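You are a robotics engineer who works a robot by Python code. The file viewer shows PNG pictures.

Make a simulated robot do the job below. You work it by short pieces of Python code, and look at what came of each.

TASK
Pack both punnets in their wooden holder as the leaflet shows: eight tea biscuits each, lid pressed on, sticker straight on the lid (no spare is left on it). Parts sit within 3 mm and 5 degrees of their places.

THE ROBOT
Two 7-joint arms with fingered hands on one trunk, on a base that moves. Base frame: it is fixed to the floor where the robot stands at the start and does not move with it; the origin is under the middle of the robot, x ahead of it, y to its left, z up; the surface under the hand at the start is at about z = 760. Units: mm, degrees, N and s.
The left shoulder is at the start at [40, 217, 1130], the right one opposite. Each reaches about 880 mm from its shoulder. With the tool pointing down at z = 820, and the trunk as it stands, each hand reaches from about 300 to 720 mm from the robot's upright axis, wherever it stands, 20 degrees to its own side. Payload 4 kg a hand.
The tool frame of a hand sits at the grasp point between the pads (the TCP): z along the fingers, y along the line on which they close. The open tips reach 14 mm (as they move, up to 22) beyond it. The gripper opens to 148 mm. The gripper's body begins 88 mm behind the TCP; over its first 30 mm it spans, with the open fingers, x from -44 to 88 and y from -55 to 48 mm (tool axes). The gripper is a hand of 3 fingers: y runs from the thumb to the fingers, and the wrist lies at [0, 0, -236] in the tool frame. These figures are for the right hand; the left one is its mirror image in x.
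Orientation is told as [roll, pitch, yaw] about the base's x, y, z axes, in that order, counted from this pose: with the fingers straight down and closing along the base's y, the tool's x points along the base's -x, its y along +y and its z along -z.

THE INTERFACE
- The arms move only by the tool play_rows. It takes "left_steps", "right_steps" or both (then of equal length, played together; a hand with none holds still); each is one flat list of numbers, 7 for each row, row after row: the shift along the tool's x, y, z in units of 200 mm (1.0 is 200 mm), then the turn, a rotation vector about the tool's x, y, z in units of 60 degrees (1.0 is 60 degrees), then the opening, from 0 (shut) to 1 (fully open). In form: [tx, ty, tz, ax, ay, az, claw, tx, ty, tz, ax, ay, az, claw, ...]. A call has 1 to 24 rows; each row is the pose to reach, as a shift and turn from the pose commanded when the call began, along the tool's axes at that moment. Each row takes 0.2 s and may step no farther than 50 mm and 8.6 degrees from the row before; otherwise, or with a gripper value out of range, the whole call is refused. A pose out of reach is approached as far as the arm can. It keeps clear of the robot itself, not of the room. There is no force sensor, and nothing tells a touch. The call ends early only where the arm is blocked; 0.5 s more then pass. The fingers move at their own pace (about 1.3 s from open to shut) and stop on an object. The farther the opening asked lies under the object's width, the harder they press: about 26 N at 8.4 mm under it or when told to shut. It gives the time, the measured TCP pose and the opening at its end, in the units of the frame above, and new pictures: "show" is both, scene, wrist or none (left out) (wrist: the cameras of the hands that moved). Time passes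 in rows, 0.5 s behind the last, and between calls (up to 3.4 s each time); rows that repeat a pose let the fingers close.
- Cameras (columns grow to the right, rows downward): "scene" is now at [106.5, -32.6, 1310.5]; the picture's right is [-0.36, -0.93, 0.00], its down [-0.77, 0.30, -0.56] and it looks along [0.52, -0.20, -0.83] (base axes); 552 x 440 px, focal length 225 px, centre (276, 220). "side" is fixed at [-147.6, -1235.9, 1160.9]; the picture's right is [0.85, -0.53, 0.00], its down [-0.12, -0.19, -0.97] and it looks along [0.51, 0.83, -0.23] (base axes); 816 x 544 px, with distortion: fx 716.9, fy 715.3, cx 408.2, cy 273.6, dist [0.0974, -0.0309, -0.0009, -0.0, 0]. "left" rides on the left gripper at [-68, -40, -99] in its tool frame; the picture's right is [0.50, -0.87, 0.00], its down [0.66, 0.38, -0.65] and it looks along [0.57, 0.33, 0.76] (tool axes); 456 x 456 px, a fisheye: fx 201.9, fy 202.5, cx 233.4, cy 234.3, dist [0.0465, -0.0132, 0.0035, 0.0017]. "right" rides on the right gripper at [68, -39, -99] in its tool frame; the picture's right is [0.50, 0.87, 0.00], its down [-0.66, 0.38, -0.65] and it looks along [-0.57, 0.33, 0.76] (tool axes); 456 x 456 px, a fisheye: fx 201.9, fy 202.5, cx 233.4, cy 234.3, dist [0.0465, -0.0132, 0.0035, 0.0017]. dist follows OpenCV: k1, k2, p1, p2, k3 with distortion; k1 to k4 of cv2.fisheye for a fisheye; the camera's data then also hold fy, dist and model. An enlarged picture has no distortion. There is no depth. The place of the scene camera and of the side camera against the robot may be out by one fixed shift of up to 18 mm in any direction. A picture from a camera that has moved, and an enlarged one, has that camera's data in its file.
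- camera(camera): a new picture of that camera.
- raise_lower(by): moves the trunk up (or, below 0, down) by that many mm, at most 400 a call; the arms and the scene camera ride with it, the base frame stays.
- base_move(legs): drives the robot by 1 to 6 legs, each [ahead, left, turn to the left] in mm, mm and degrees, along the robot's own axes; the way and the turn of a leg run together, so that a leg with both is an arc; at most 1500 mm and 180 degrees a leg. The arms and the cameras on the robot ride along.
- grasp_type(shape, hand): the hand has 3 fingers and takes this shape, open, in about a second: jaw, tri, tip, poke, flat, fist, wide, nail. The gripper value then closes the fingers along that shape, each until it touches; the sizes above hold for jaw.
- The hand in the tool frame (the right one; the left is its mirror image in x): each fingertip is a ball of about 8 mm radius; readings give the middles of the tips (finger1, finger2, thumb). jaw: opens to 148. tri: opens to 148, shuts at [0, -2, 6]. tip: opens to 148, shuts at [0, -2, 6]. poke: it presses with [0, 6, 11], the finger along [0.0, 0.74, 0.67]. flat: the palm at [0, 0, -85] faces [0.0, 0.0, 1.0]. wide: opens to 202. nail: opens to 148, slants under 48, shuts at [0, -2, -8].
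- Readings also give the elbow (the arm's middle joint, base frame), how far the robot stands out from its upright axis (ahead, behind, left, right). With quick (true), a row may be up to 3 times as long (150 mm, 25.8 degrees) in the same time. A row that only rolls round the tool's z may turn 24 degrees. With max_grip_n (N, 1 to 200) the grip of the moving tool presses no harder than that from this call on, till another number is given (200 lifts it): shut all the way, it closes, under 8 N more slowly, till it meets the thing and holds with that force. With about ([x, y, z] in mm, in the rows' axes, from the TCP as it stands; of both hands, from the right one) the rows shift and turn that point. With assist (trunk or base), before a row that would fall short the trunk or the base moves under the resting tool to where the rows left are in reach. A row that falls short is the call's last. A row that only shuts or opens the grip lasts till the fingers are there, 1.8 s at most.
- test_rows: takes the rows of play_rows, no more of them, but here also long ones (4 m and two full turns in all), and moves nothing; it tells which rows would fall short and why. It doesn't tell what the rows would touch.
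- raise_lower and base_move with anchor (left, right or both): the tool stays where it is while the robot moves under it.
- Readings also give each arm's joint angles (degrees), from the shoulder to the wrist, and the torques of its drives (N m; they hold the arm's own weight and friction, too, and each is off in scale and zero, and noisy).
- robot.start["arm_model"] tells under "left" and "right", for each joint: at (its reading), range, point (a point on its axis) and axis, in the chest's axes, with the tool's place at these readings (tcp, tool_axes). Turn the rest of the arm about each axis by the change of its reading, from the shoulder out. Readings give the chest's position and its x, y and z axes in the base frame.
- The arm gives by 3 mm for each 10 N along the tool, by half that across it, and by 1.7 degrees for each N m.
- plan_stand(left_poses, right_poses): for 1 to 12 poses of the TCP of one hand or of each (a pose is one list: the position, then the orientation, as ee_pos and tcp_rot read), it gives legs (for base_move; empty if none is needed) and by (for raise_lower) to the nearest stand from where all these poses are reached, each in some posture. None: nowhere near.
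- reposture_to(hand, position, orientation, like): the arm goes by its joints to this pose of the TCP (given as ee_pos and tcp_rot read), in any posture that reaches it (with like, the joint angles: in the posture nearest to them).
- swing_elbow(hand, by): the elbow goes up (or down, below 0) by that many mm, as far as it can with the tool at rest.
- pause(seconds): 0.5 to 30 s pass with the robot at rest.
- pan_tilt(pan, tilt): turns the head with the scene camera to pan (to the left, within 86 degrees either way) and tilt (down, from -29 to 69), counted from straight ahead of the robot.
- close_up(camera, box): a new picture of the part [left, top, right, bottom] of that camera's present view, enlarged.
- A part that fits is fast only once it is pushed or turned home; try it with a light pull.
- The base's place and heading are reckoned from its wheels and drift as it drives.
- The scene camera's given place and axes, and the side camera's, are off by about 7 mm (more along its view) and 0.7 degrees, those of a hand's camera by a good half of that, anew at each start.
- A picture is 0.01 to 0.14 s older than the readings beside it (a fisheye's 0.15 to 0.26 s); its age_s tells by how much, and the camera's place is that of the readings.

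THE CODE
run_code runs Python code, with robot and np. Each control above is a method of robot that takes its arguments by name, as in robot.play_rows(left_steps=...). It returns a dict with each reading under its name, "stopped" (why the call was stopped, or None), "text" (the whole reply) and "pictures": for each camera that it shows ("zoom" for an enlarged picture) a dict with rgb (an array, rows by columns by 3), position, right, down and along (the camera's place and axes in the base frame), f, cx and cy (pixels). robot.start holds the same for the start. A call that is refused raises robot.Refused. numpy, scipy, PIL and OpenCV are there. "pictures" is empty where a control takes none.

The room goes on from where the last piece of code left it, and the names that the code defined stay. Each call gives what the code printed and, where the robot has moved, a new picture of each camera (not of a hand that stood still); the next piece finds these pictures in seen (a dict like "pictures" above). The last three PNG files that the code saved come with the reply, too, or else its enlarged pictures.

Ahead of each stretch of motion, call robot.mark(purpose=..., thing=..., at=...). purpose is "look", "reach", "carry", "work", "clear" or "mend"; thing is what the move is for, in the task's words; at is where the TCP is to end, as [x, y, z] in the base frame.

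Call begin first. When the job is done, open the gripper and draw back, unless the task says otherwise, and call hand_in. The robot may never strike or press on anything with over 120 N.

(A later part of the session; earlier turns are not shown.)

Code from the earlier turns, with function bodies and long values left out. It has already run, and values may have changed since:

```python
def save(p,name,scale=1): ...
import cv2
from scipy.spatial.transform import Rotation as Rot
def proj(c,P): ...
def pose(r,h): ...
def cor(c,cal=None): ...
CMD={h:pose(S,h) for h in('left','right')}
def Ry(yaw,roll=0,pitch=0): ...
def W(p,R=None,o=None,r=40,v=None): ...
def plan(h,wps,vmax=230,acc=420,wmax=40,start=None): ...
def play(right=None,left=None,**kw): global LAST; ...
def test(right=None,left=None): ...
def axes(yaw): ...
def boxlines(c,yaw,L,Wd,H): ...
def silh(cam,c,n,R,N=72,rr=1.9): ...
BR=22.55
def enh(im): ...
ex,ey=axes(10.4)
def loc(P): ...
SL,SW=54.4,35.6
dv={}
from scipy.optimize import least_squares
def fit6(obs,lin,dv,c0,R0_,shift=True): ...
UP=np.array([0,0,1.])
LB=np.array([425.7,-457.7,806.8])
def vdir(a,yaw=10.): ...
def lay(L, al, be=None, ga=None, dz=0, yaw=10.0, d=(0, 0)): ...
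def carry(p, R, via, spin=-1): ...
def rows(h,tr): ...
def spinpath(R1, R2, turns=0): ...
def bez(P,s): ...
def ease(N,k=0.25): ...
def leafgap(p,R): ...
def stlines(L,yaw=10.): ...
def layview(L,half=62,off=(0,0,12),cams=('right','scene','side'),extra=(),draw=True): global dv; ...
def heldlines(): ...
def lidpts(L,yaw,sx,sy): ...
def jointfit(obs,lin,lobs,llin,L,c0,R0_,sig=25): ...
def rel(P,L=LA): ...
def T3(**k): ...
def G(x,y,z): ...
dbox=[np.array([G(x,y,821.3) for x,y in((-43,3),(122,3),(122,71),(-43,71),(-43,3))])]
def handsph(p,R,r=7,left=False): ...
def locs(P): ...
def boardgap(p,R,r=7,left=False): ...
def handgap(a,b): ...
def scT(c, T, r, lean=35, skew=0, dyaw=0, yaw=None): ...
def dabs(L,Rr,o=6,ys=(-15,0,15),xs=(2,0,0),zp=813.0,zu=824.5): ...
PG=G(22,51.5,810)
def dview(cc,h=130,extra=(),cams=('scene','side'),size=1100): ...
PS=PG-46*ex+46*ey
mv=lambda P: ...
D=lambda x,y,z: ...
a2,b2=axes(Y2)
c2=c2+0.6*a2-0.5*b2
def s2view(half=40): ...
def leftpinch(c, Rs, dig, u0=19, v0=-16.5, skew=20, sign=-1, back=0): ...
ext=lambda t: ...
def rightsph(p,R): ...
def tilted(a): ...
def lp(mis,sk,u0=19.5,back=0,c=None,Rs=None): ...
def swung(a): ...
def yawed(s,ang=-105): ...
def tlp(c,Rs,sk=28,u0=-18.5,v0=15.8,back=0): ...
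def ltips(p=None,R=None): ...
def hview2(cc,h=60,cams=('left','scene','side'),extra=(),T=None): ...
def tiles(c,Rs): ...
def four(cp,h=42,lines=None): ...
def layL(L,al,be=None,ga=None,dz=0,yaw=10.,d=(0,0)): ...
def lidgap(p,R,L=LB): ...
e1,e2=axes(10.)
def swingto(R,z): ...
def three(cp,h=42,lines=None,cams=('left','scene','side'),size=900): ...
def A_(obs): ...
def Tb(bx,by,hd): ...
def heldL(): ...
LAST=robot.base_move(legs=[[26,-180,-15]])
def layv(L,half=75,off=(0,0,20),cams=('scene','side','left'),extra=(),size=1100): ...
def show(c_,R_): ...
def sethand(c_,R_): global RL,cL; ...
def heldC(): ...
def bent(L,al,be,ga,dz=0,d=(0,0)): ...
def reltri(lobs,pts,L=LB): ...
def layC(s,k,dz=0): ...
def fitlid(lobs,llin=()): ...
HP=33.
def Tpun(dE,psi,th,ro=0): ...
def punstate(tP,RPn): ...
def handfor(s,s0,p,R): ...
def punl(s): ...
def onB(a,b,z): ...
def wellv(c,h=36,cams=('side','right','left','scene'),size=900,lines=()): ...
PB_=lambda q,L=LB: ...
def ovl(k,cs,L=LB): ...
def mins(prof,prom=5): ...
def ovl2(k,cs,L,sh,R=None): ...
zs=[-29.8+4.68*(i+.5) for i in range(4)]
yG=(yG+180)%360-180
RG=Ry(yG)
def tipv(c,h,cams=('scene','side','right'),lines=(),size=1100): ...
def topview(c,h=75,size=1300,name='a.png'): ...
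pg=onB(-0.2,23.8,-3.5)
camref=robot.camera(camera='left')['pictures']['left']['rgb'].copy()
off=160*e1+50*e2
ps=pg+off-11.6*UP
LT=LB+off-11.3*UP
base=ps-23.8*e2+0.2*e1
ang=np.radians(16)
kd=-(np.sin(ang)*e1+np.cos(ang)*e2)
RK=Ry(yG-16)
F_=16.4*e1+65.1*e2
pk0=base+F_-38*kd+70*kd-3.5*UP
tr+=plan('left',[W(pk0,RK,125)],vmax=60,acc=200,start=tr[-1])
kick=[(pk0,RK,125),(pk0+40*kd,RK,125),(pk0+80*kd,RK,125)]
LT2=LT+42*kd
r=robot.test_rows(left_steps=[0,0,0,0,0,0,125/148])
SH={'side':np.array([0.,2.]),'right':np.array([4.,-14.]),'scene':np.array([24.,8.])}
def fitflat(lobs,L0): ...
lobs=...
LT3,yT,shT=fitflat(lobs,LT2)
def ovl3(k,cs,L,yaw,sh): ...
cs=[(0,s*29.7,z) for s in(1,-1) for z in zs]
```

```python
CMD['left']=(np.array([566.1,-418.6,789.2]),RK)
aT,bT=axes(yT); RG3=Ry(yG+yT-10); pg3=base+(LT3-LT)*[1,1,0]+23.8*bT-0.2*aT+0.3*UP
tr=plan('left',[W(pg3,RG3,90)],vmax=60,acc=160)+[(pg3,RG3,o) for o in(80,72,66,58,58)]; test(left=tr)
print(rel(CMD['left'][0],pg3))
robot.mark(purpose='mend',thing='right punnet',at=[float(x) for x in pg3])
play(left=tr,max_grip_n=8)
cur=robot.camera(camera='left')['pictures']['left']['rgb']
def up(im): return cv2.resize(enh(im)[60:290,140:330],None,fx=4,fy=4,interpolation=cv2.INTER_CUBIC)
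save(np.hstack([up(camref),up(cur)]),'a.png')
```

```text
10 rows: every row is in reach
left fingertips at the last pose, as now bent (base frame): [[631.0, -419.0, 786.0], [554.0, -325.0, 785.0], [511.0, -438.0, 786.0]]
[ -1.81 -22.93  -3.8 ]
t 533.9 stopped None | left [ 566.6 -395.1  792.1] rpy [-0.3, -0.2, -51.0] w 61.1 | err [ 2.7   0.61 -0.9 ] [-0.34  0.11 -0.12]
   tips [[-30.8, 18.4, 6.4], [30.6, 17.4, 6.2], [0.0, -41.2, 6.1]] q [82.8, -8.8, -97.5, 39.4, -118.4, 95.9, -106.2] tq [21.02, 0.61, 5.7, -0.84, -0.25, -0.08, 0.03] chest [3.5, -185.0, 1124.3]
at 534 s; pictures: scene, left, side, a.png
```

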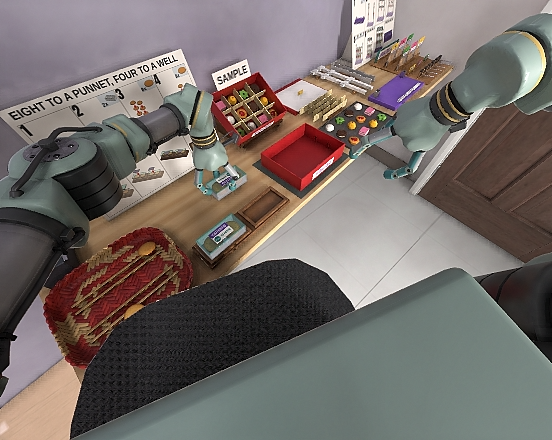

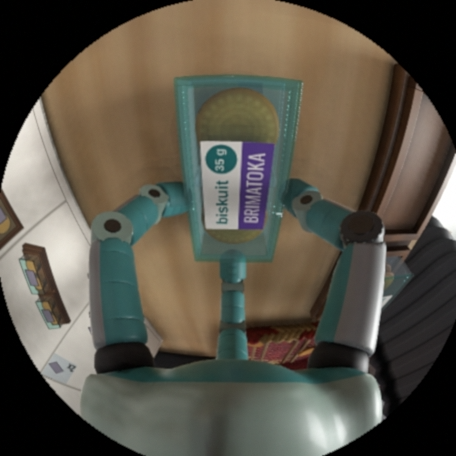

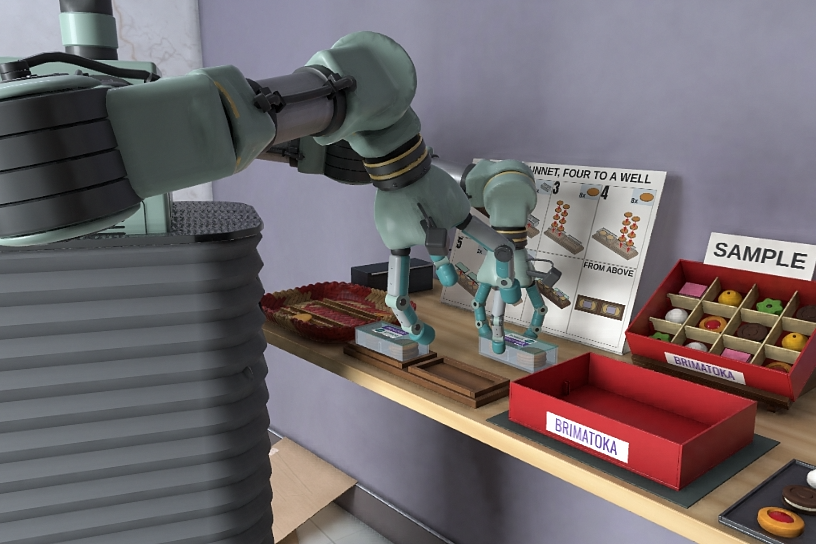

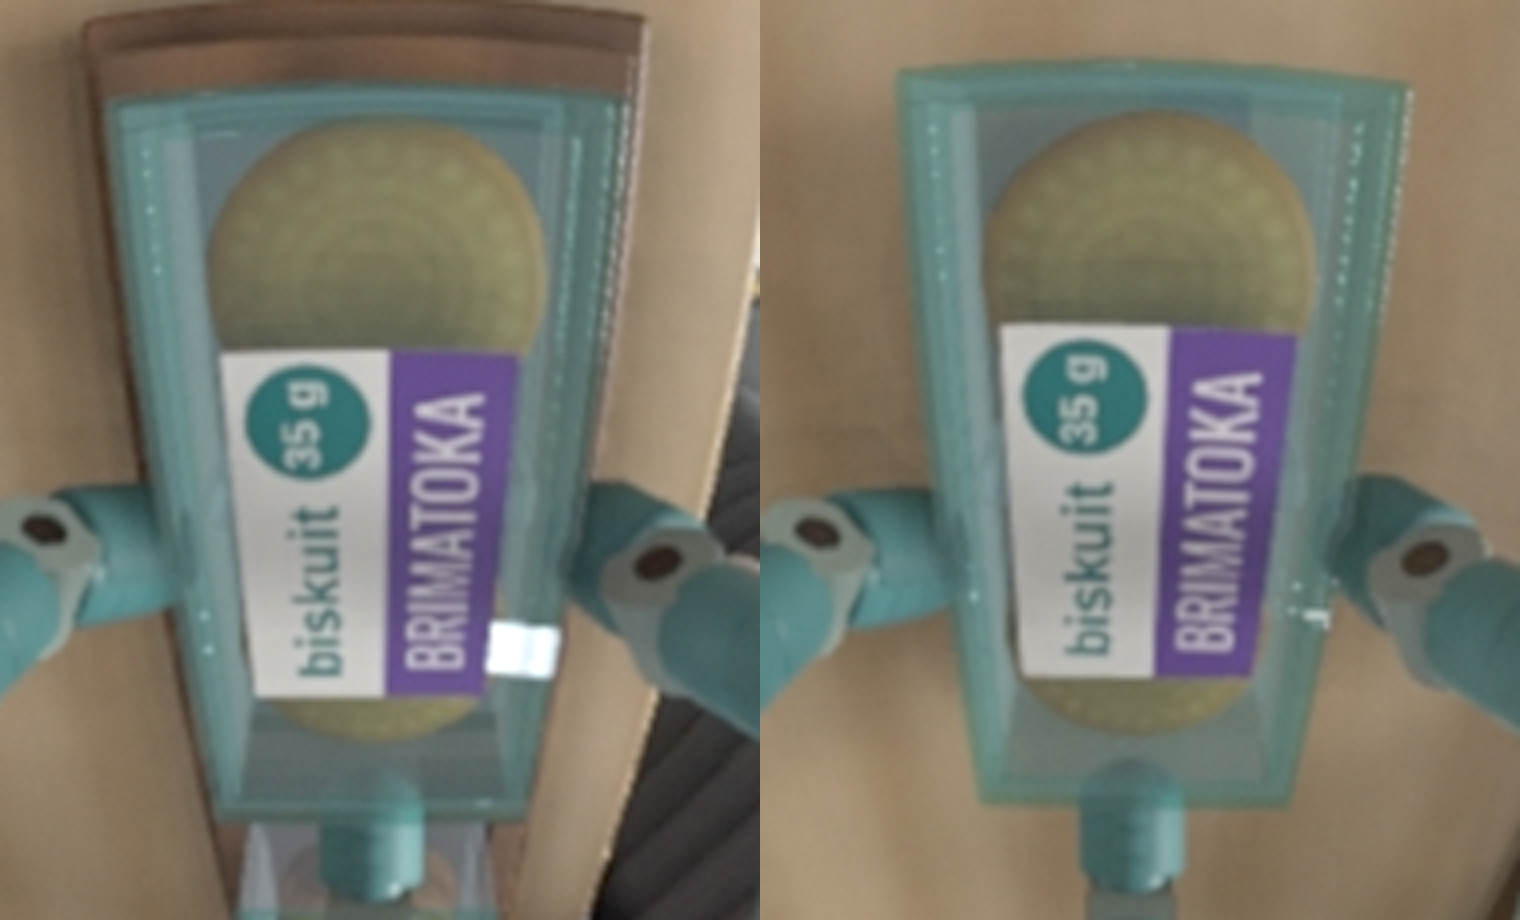

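```python
RG4=Ry(yG+1.7); pg4=pg+2.0*e1+2.9*e2+Rot.from_euler('z',1.7,degrees=True).apply(23.8*e2)-23.8*e2
p,R=CMD['left']
tr=plan('left',[W(p+14*UP,None,54,r=8,v=35),W(pg4+90*e1+19*UP,None,54,r=30),W(pg4+18*UP,RG4,54,r=5),W(pg4+12.5*UP,RG4,54,v=25)],vmax=120,acc=170); test(left=tr)
robot.mark(purpose='mend',thing='right punnet',at=[float(x) for x in pg4])
play(left=tr)
LH=LB+12.5*UP
layv(LH,85,(0,0,-18),('scene','side','right'),[boxlines(LH-HP*UP,10,114.2,55.2,0)[0]])
```

```text
13 rows: every row is in reach
left fingertips at the last pose, as now bent (base frame): [[457.0, -445.0, 810.0], [415.0, -399.0, 809.0], [391.0, -461.0, 810.0]]
t 537.1 stopped None | left [ 422.7 -434.5  815.5] rpy [-0.4, 0.0, -48.6] w 61.4 | err [ 2.14  1.53 -1.3 ] [-0.27  0.3  -0.3 ]
   tips [[-31.8, 17.8, 5.2], [29.8, 17.0, 6.2], [0.0, -41.2, 6.1]] q [83.9, -7.6, -95.0, 72.9, -125.6, 100.8, -73.6] tq [18.09, 0.14, 7.53, -0.47, -0.16, -0.09, 0.03] chest [3.4, -185.2, 1123.8]
at 537 s; pictures: scene, left, side, a.png, b.png, c.png
```

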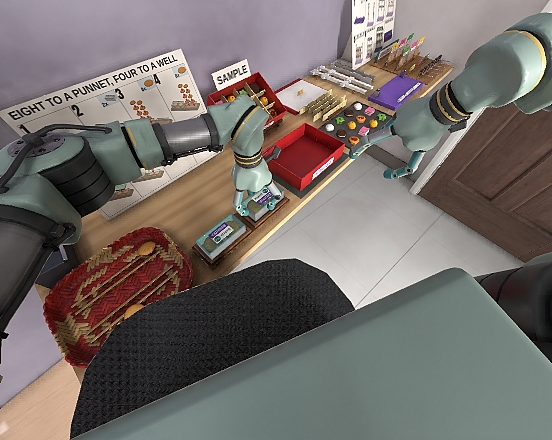

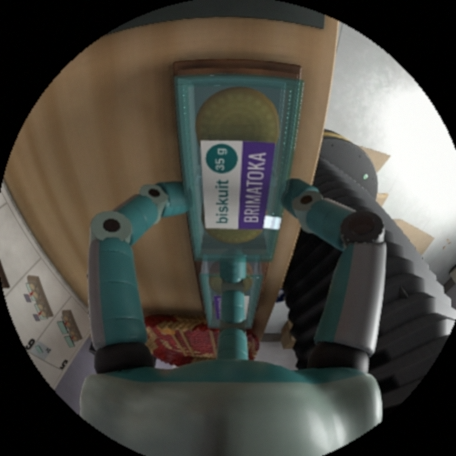

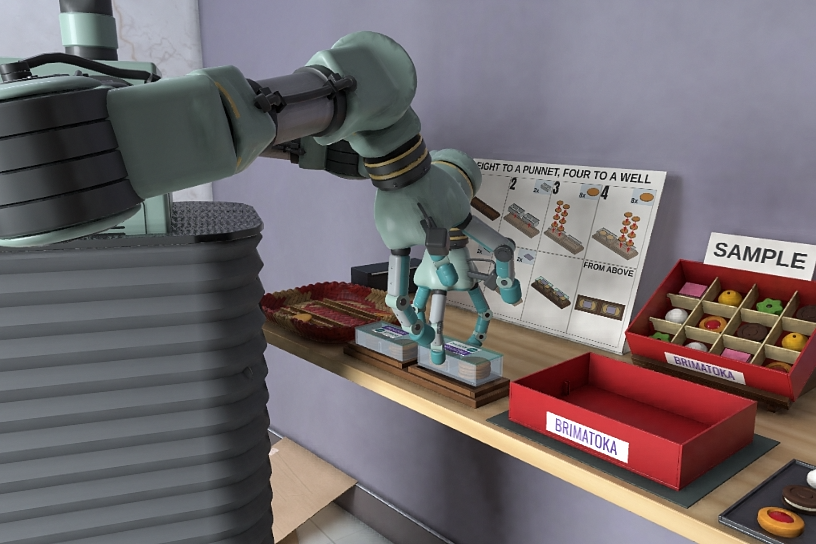

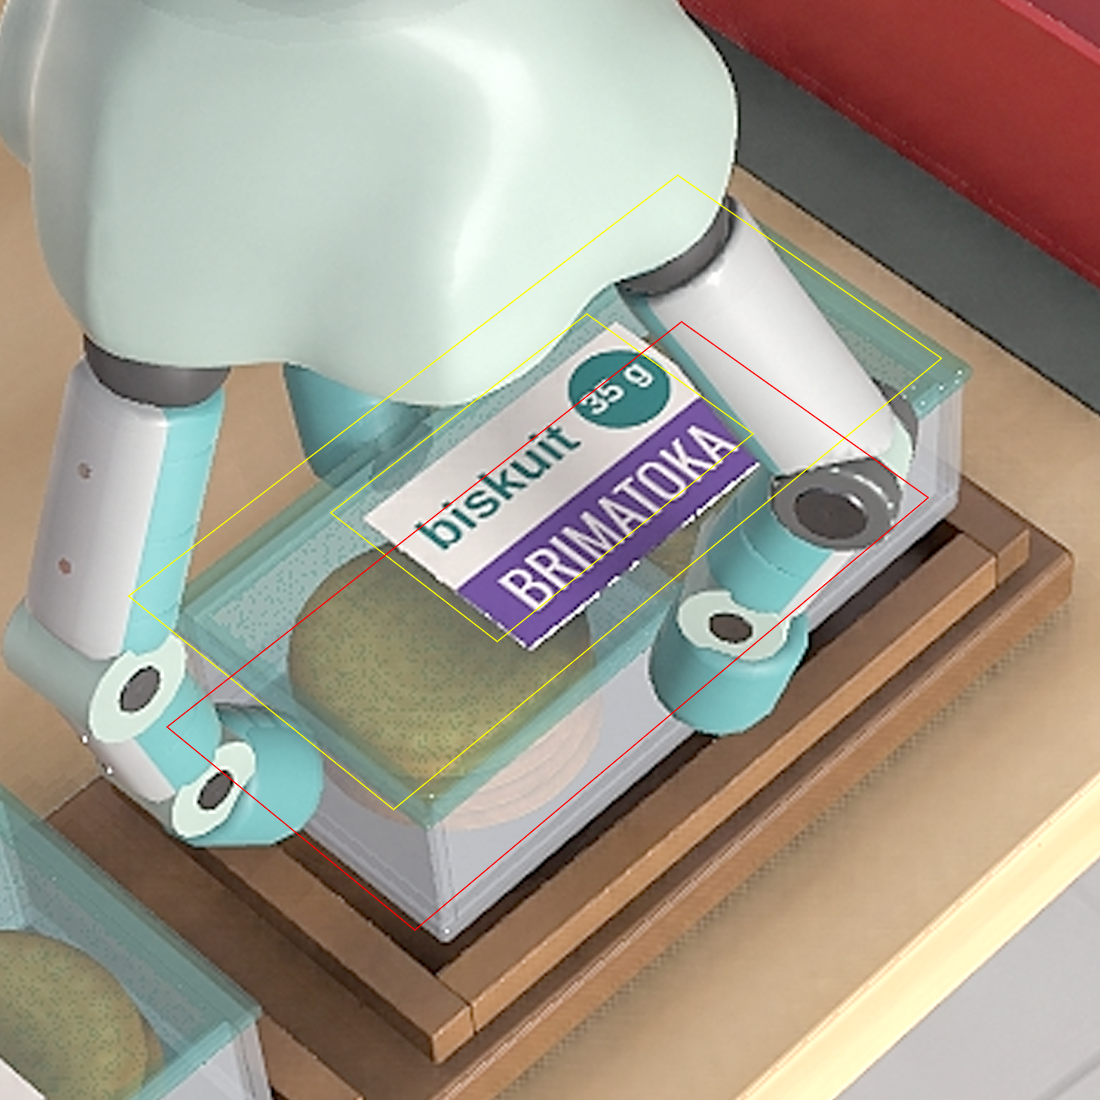

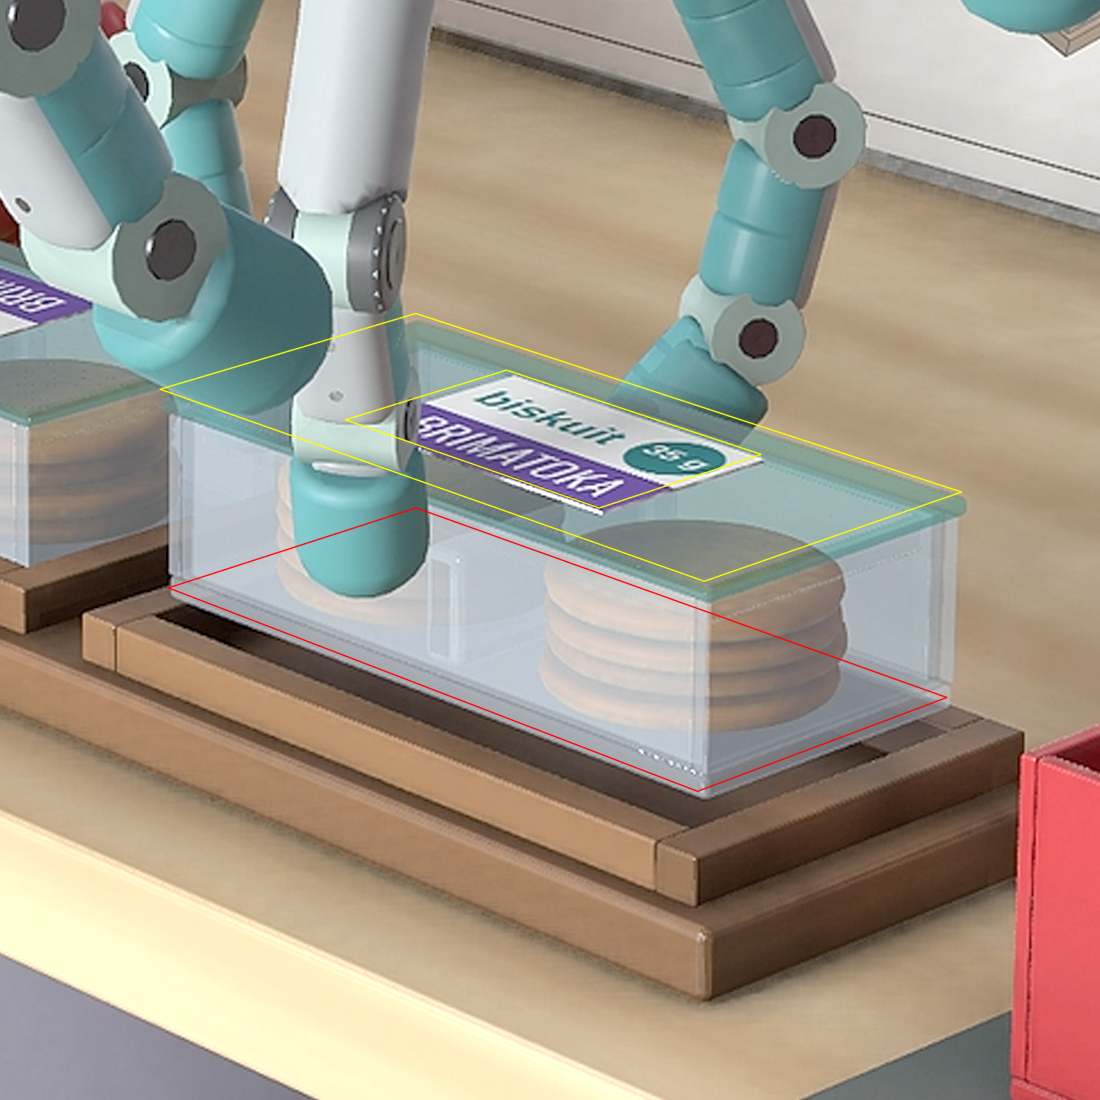

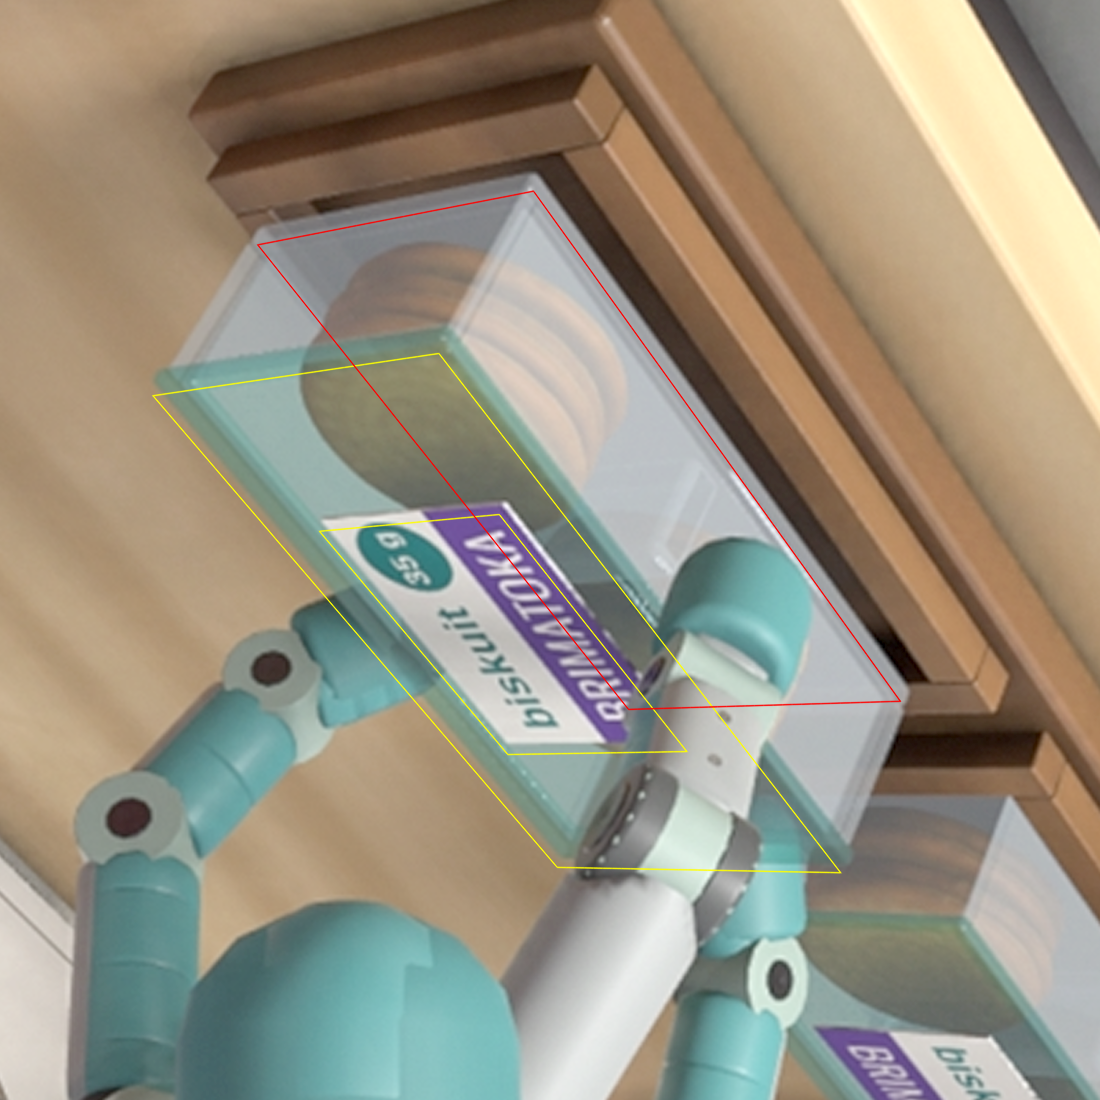

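```python
def pocketfit(robs,pobs,L0):
    cams=sorted(set(o[0] for o in robs+pobs))
    def Pr(x,s): a,b=axes(10+x[0]); return LB+x[1]*e1+x[2]*e2+s[0]*x[3]*a+s[1]*x[4]*b+x[5]*UP
    def Pp(x,s): return L0+x[6]*e1+x[7]*e2+x[8]*UP+Rot.from_rotvec(np.radians(x[9]*e1+x[10]*e2+x[11]*UP)).apply(s[0]*e1+s[1]*e2+s[2]*UP)
    def res(x):
        sh={k:x[12+2*i:14+2*i] for i,k in enumerate(cams)}
        return np.concatenate([proj(cor(dv[k]),Pr(x,s))[0]+sh[k]-uv for k,s,uv in robs]+[proj(cor(dv[k]),Pp(x,s))[0]+sh[k]-uv for k,s,uv in pobs]+[(sh[k]-{'side':(0,2),'scene':(24,10),'right':(5,-12)}[k])*(1 if k=='side' else .1) for k in cams])
    s=least_squares(res,np.r_[0,0,0,36.4,67.1,-24.2,np.zeros(6+2*len(cams))]); x=s.x
    print('res',np.round(s.fun,1)); print('pocket yaw,e1,e2,halfW,halfL,z',np.round(x[:6],2)); print('punnet e1,e2,z',np.round(x[6:9],2),'rot',np.round(x[9:12],2)); print('punnet-pocket',np.round([x[6]-x[1],x[7]-x[2],x[11]-x[0]],2))
    return x
robs=A_([('side',(-1,1),(82,616)),('side',(-1,-1),(696,856)),('side',(1,-1),(1023,735)),('scene',(-1,1),(436,1040)),('scene',(-1,-1),(1029,535)),('right',(-1,-1),(577,101)),('right',(1,-1),(207,181)),('right',(-1,1),(996,712))])
NL,NR,FR,FL=(-28.3,58.25,0),(-28.3,-58.25,0),(28.3,-58.25,0),(28.3,58.25,0); sTL,sTR,sBR,sBL=(17.8,27.2,1.2),(17.8,-27.2,1.2),(-17.8,-27.2,1.2),(-17.8,27.2,1.2)
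pobs=A_([('side',NL,(163,396)),('side',NR,(706,587)),('side',FR,(965,499)),('side',sTL,(508,375)),('side',sTR,(763,457)),('side',sBR,(601,509)),('scene',NL,(431,821)),('scene',NR,(970,370)),('scene',sTL,(363,519)),('scene',sTR,(617,322)),('scene',sBL,(529,647)),('right',FR,(153,380)),('right',NR,(446,337)),('right',NL,(848,863)),('right',sTR,(321,519)),('right',sBR,(506,503)),('right',sTL,(509,744))])
xf=pocketfit(robs,pobs,LH)
```

```text
res [-1.6  0.1 -2.4  3.5  0.7 -1.9 -1.3 -1.6  0.2 -2.9 -1.   0.7  1.4  0.1  0.3 -1.7 -1.8 -0.3  0.5  0.7  0.8  0.4  1.4 -2.5  1.6 -0.4  0.6  0.5 -4.5 -0.1  3.9
 -0.3 -0.4  2.1  1.7  0.2  0.6  2.6  2.  -1.1 -1.9 -0.4  0.7 -1.4 -0.2  1.2 -3.3  0.8  1.9  1.7 -0.1  1.  -2.2  0.7  0.3 -0.2]
pocket yaw,e1,e2,halfW,halfL,z [ -0.19  -3.22  -1.4   36.28  66.34 -24.18]
punnet e1,e2,z [-3.09 -3.45  0.79] rot [-0.14  0.21 -0.15]
punnet-pocket [ 0.13 -2.05  0.04]
at 537 s; pictures: none, as the robot has not moved
```

```python
pg5=pg4-0.2*e1+1.5*e2
tr=[(pg5+z*UP,RG4,54) for z in(12,10,7.5,4.5,2,0.5,0)]
robot.mark(purpose='mend',thing='right punnet',at=[float(x) for x in pg5])
play(left=tr)
layv(LB,85,(0,10,-5),('scene','side','right'))
```

```text
t 538.8 stopped None | left [ 420.4 -432.8  803.8] rpy [-0.4, 0.0, -48.6] w 61.5 | err [ 0.3   1.79 -0.5 ] [-0.27  0.3  -0.3 ]
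   tips [[-31.8, 17.8, 5.2], [29.6, 18.1, 5.8], [0.0, -41.2, 6.1]] q [82.8, -7.5, -95.6, 72.9, -126.2, 99.8, -73.1] tq [17.0, -0.03, 7.23, -0.47, -0.11, -0.02, 0.01] chest [3.2, -185.1, 1123.8]
at 539 s; pictures: scene, left, side, a.png, b.png, c.png
```

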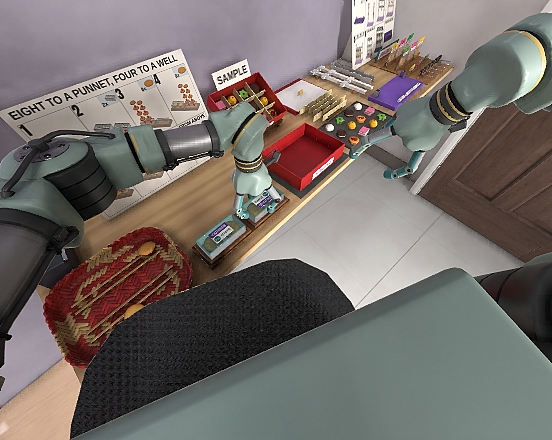

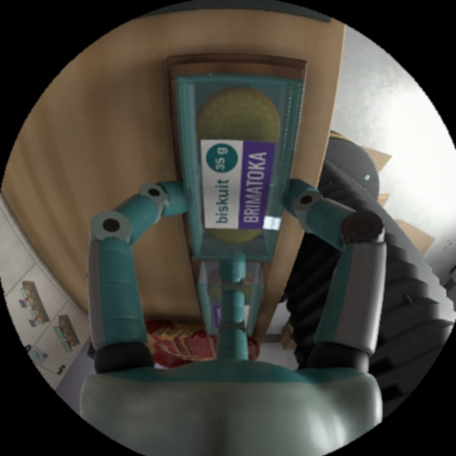

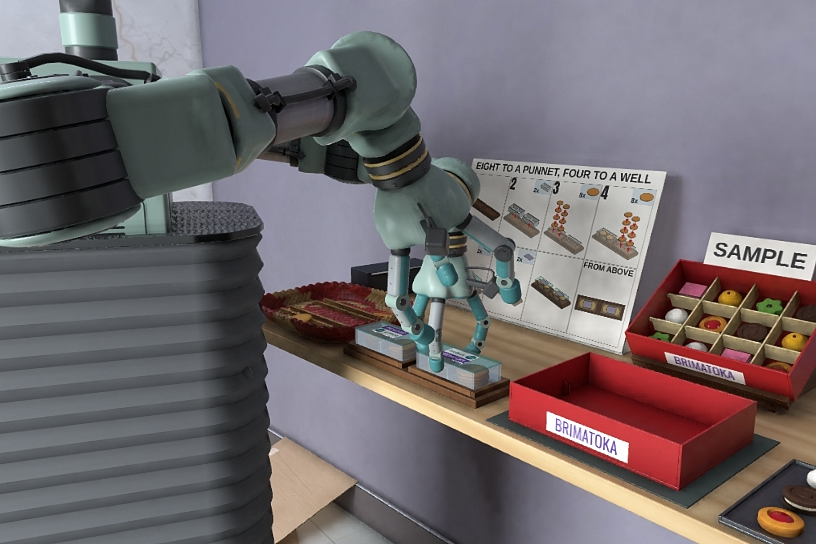

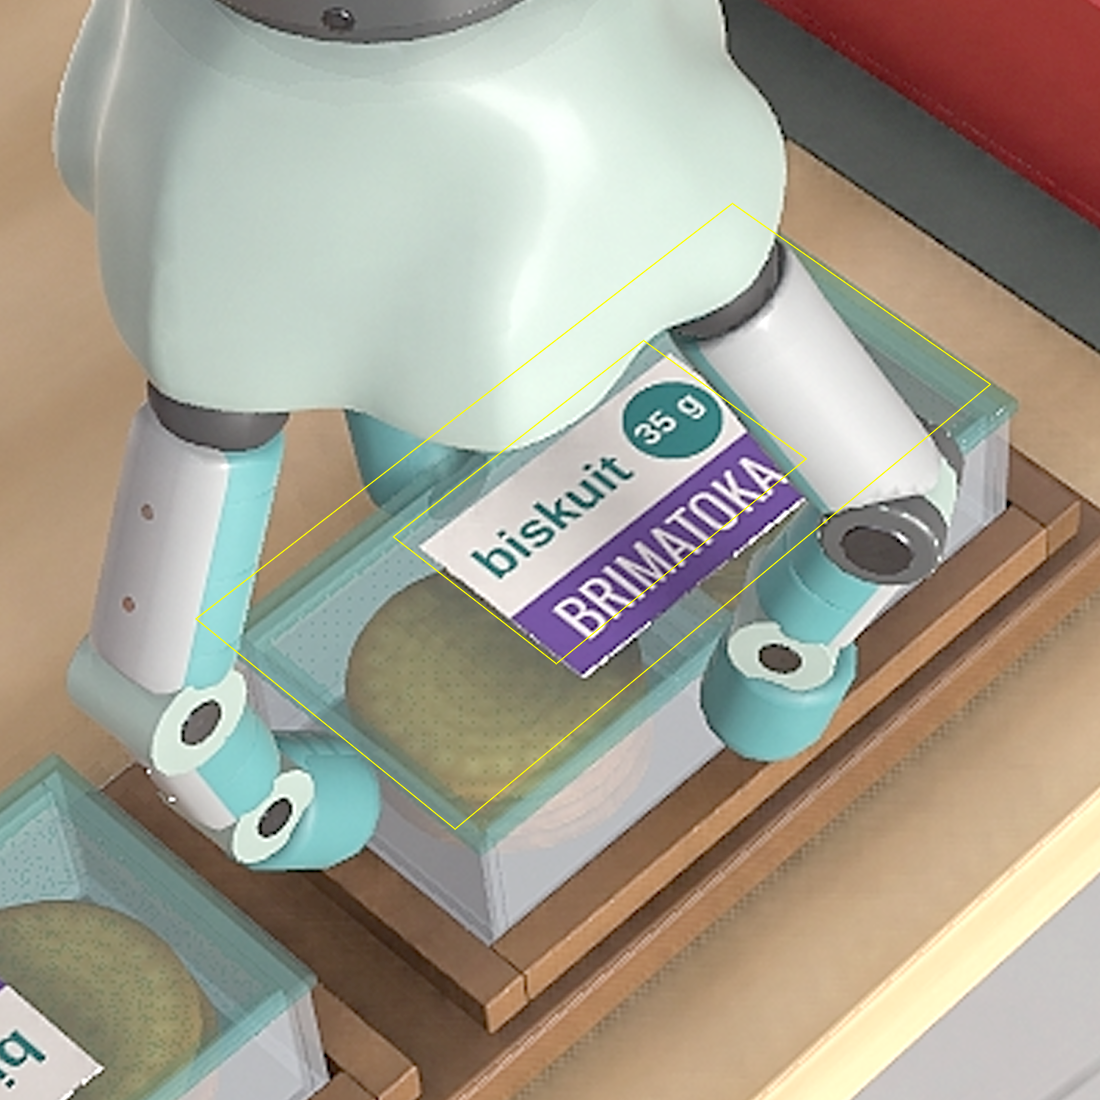

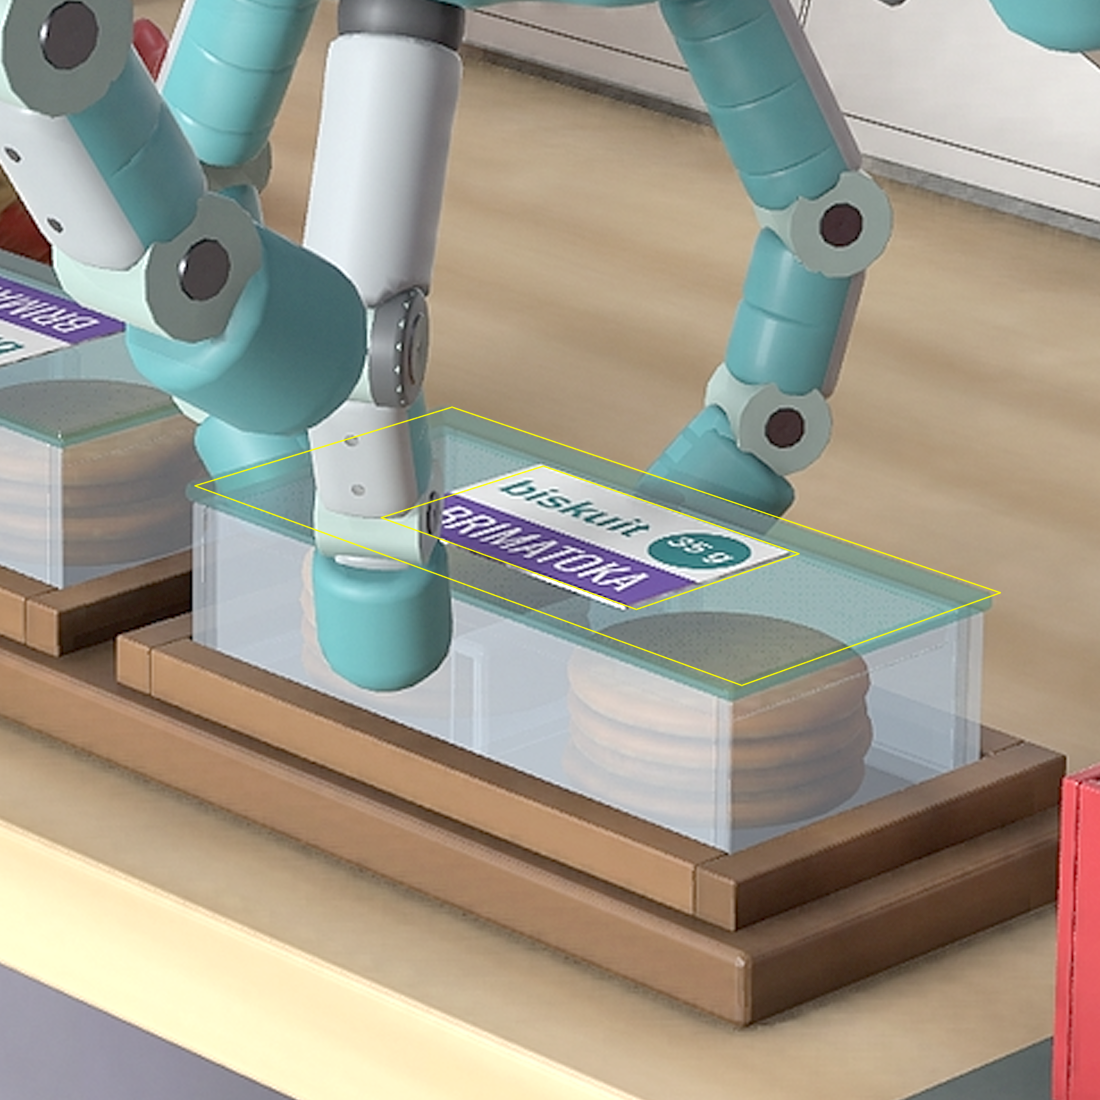

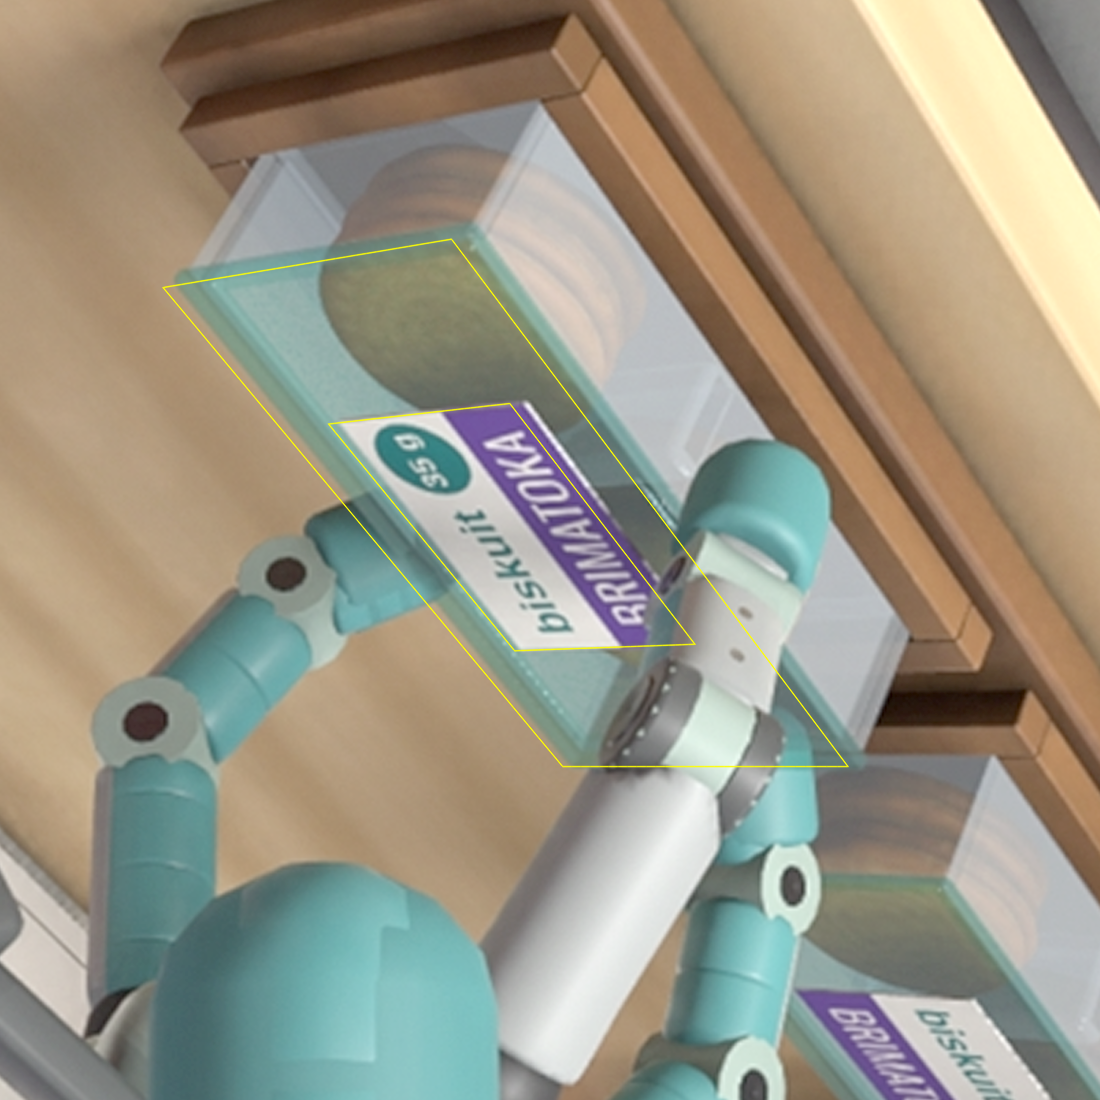

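```python
po=pg5-1.8*e1-2.2*e2
robot.mark(purpose='clear',thing='right punnet',at=[float(x) for x in po])
play(left=[(pg5,RG4,64),(pg5*.6+po*.4,RG4,72),(po,RG4,78)]); print([rel(t,LB) for t in ltips()])
def Dloc(P): P=np.array(P)-c2; return np.round([P@a2,P@b2],1)
print('a2',a2,'c2',c2,'PS in D',Dloc(PS),'PG loc',loc(PG),'ex',ex)
print('old box',[loc(q) for q in dbox[0]], len(dbox))
print('box now',[loc(D(x,y,828)) for x,y in((-124,5),(41,5),(41,73),(-124,73))])
boxnow=[np.array([D(x,y,828) for x,y in((-124,5),(41,5),(41,73),(-124,73),(-124,5))])]
dview(D(-40,40,800),130,boxnow,cams=('side',))
```

```text
t 540.1 stopped None | left [ 419.1 -435.9  803. ] rpy [-0.4, -0.1, -48.6] w 76.9 | err [ 0.39  1.17 -1.3 ] [-0.34  0.23 -0.3 ]
   tips [[-39.4, 22.3, 6.3], [40.3, 23.4, 6.1], [-0.8, -47.7, 5.5]] q [82.6, -7.9, -95.7, 72.4, -126.1, 99.6, -73.0] tq [17.99, 0.69, 6.97, -0.04, -0.15, 0.07, -0.03] chest [3.3, -185.2, 1123.8]
[array([ 36.82,   0.57, -10.19]), array([ -3.77,  69.17, -10.13]), array([-43.04,  -2.95,  -8.97])]
a2 [1.   0.05 0.  ] c2 [660.61  11.96 822.6 ] PS in D [-63.8  55.9] PG loc [ 22.   51.5 810. ] ex [0.98 0.18 0.  ]
old box [array([-43. ,   3. , 821.3]), array([122. ,   3. , 821.3]), array([122. ,  71. , 821.3]), array([-43. ,  71. , 821.3]), array([-43. ,   3. , 821.3])] 1
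box now [array([-90.2,  54.8, 828. ]), array([ 73.4,  33.5, 828. ]), array([ 82.2, 101. , 828. ]), array([-81.5, 122.2, 828. ])]
at 540 s; pictures: scene, left, side, a.png
```

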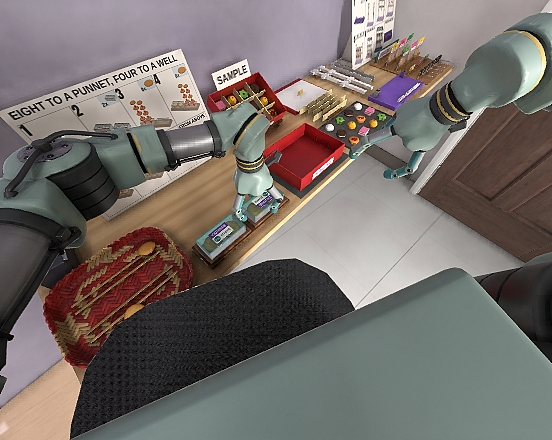

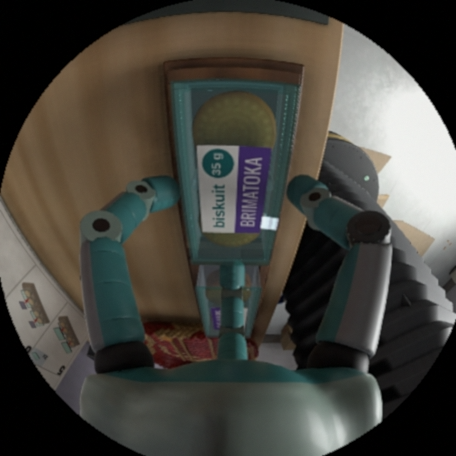

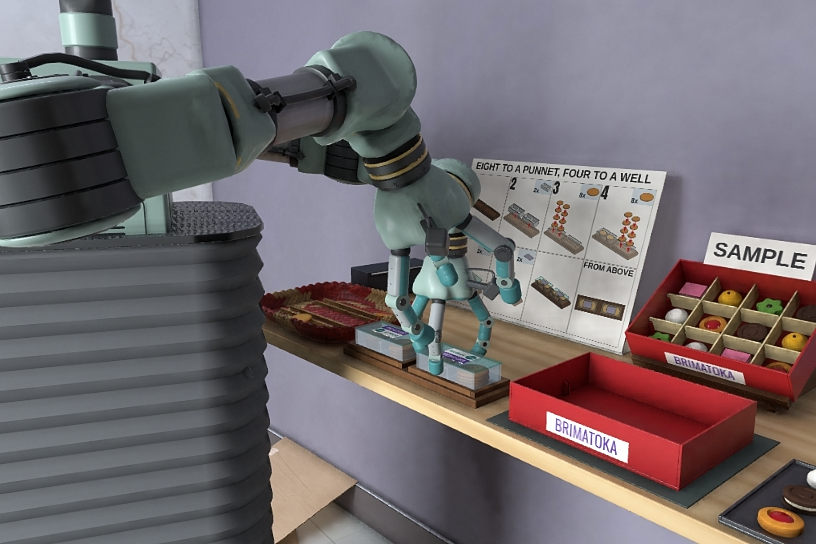

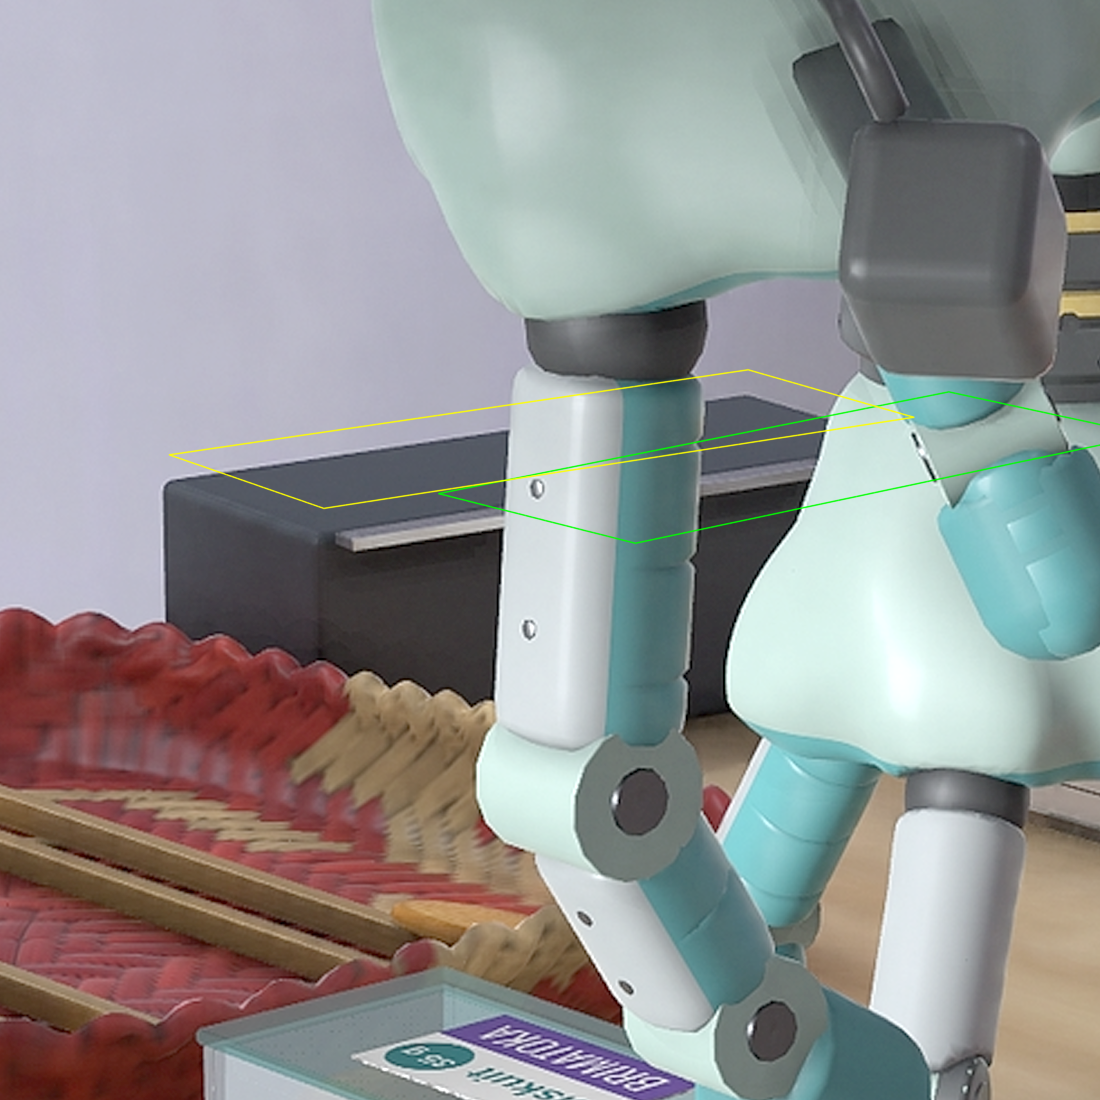

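```python
import inspect
p0=CMD['left'][0].copy()
RD3=Ry(3.0)
wps=[W(p0+[0,0,75],R=None,o=None,r=32,v=140), W(PS+[0,0,62],R=RD3,o=134,r=0)]
# keep orientation/opening through the first 43 mm of the rise
wps=[W(p0+[0,0,42],R=CMD['left'][1],o=78,r=0,v=140),W(p0+[0,0,80],r=36), W(PS+[0,0,62],R=RD3,o=134,r=0)]
trD=plan('left',wps,vmax=260)
for p,R,o in trD: print(np.round(p,1),np.round(Rot.from_matrix(R@Ry(0).T).as_euler('xyz',degrees=True),1),round(o,1), boardgap(p,R) if False else '')
test(left=trD)
```

```text
[ 418.7 -437.1  811.8] [  0.    0.  -48.3] 78.0 
[ 418.7 -437.1  833.7] [  0.    0.  -48.3] 78.0 
[ 418.7 -437.1  862.2] [  0.    0.  -46.9] 79.6 
[ 426.9 -413.5  883.2] [  0.    0.  -43.3] 83.5 
[ 442.7 -368.3  882.6] [  0.    0.  -38.3] 88.9 
[ 458.9 -322.1  881.5] [  0.    0.  -33.9] 93.7 
[ 475.1 -275.8  880.3] [  0.    0.  -29.5] 98.5 
[ 491.2 -229.6  879.2] [  0.    0.  -25.1] 103.4 
[ 507.4 -183.3  878.1] [  0.    0.  -20.7] 108.2 
[ 523.5 -137.1  876.9] [  0.    0.  -16.2] 113.0 
[539.7 -90.8 875.8] [  0.    0.  -11.8] 117.8 
[555.8 -44.6 874.7] [ 0.   0.  -7.4] 122.6 
[571.8   1.1 873.6] [ 0.  0. -3.] 127.4 
[584.1  36.3 872.7] [0.  0.  0.3] 131.1 
[591.5  57.4 872.2] [0.  0.  2.3] 133.3 
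[593.9  64.4 872. ] [0. 0. 3.] 134.0 
16 rows: every row is in reach
left fingertips at the last pose, as now bent (base frame): [[634.0, 91.0, 863.0], [554.0, 87.0, 863.0], [598.0, 20.0, 863.0]]
at 540 s; pictures: scene, side
```

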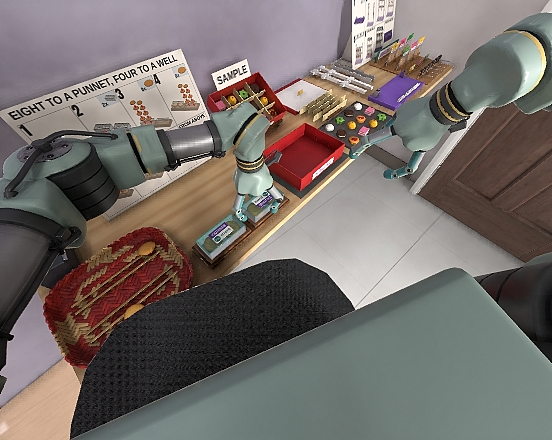

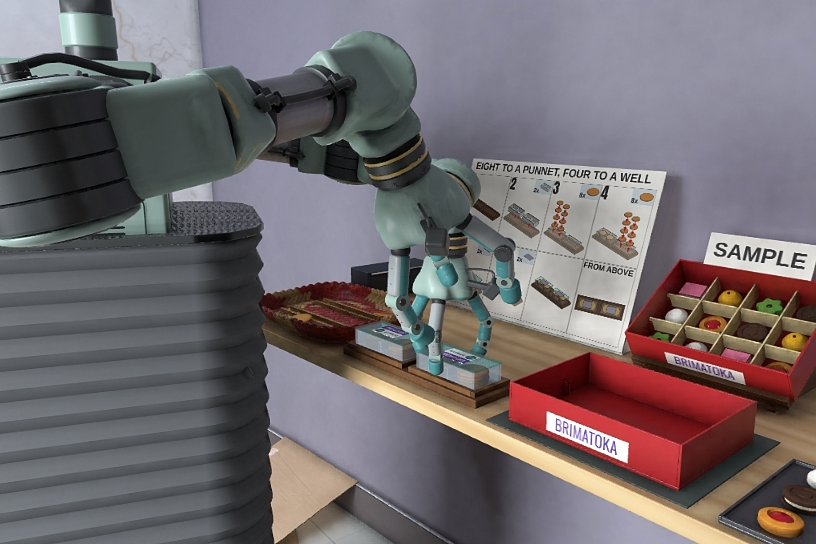

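```python
g=[boardgap(p,R,r=o/2+8,left=True) for p,R,o in trD]; print(g)
print('at PG', boardgap(PG+[0,0,0],Ry(11),r=71,left=True), boardgap(PG+[0,0,50],Ry(11),r=71,left=True))
if min(x[0] for x in g)>25:
    robot.mark(purpose='clear',thing='right punnet',at=list(map(float,p0+[0,0,58])))
    # the rise flows on into the reach for the dispenser
    robot.mark(purpose='reach',thing='sticker dispenser',at=list(map(float,PS+[0,0,62])))
    r=play(left=trD,show='both')
```

```text
[(np.float64(236.0), np.float64(363.7)), (np.float64(242.9), np.float64(363.7)), (np.float64(250.7), np.float64(362.7)), (np.float64(242.8), np.float64(347.9)), (np.float64(216.4), np.float64(321.1)), (np.float64(190.0), np.float64(294.5)), (np.float64(163.9), np.float64(268.2)), (np.float64(138.1), np.float64(242.3)), (np.float64(112.6), np.float64(216.2)), (np.float64(87.6), np.float64(190.0)), (np.float64(65.7), np.float64(164.3)), (np.float64(73.9), np.float64(139.1)), (np.float64(58.2), np.float64(114.7)), (np.float64(68.6), np.float64(96.3)), (np.float64(82.8), np.float64(85.4)), (np.float64(88.4), np.float64(81.7))]
at PG (np.float64(19.4), np.float64(29.6)) (np.float64(23.7), np.float64(29.6))
t 544.5 stopped None | left [595.2  67.7 869.3] rpy [-0.1, 0.0, 2.8] w 133.0 | err [ 1.26  3.28 -2.7 ] [-0.1  -0.01 -0.2 ]
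   tips [[-65.3, 37.8, 6.2], [64.8, 37.8, 5.6], [0.0, -75.3, 6.0]] q [90.9, 59.4, -94.7, 90.9, -122.1, 103.6, -73.0] tq [14.46, 1.13, 7.9, -1.07, -0.21, 0.0, 0.11] chest [5.4, -182.1, 1124.3]
at 545 s; pictures: scene, left, side
```

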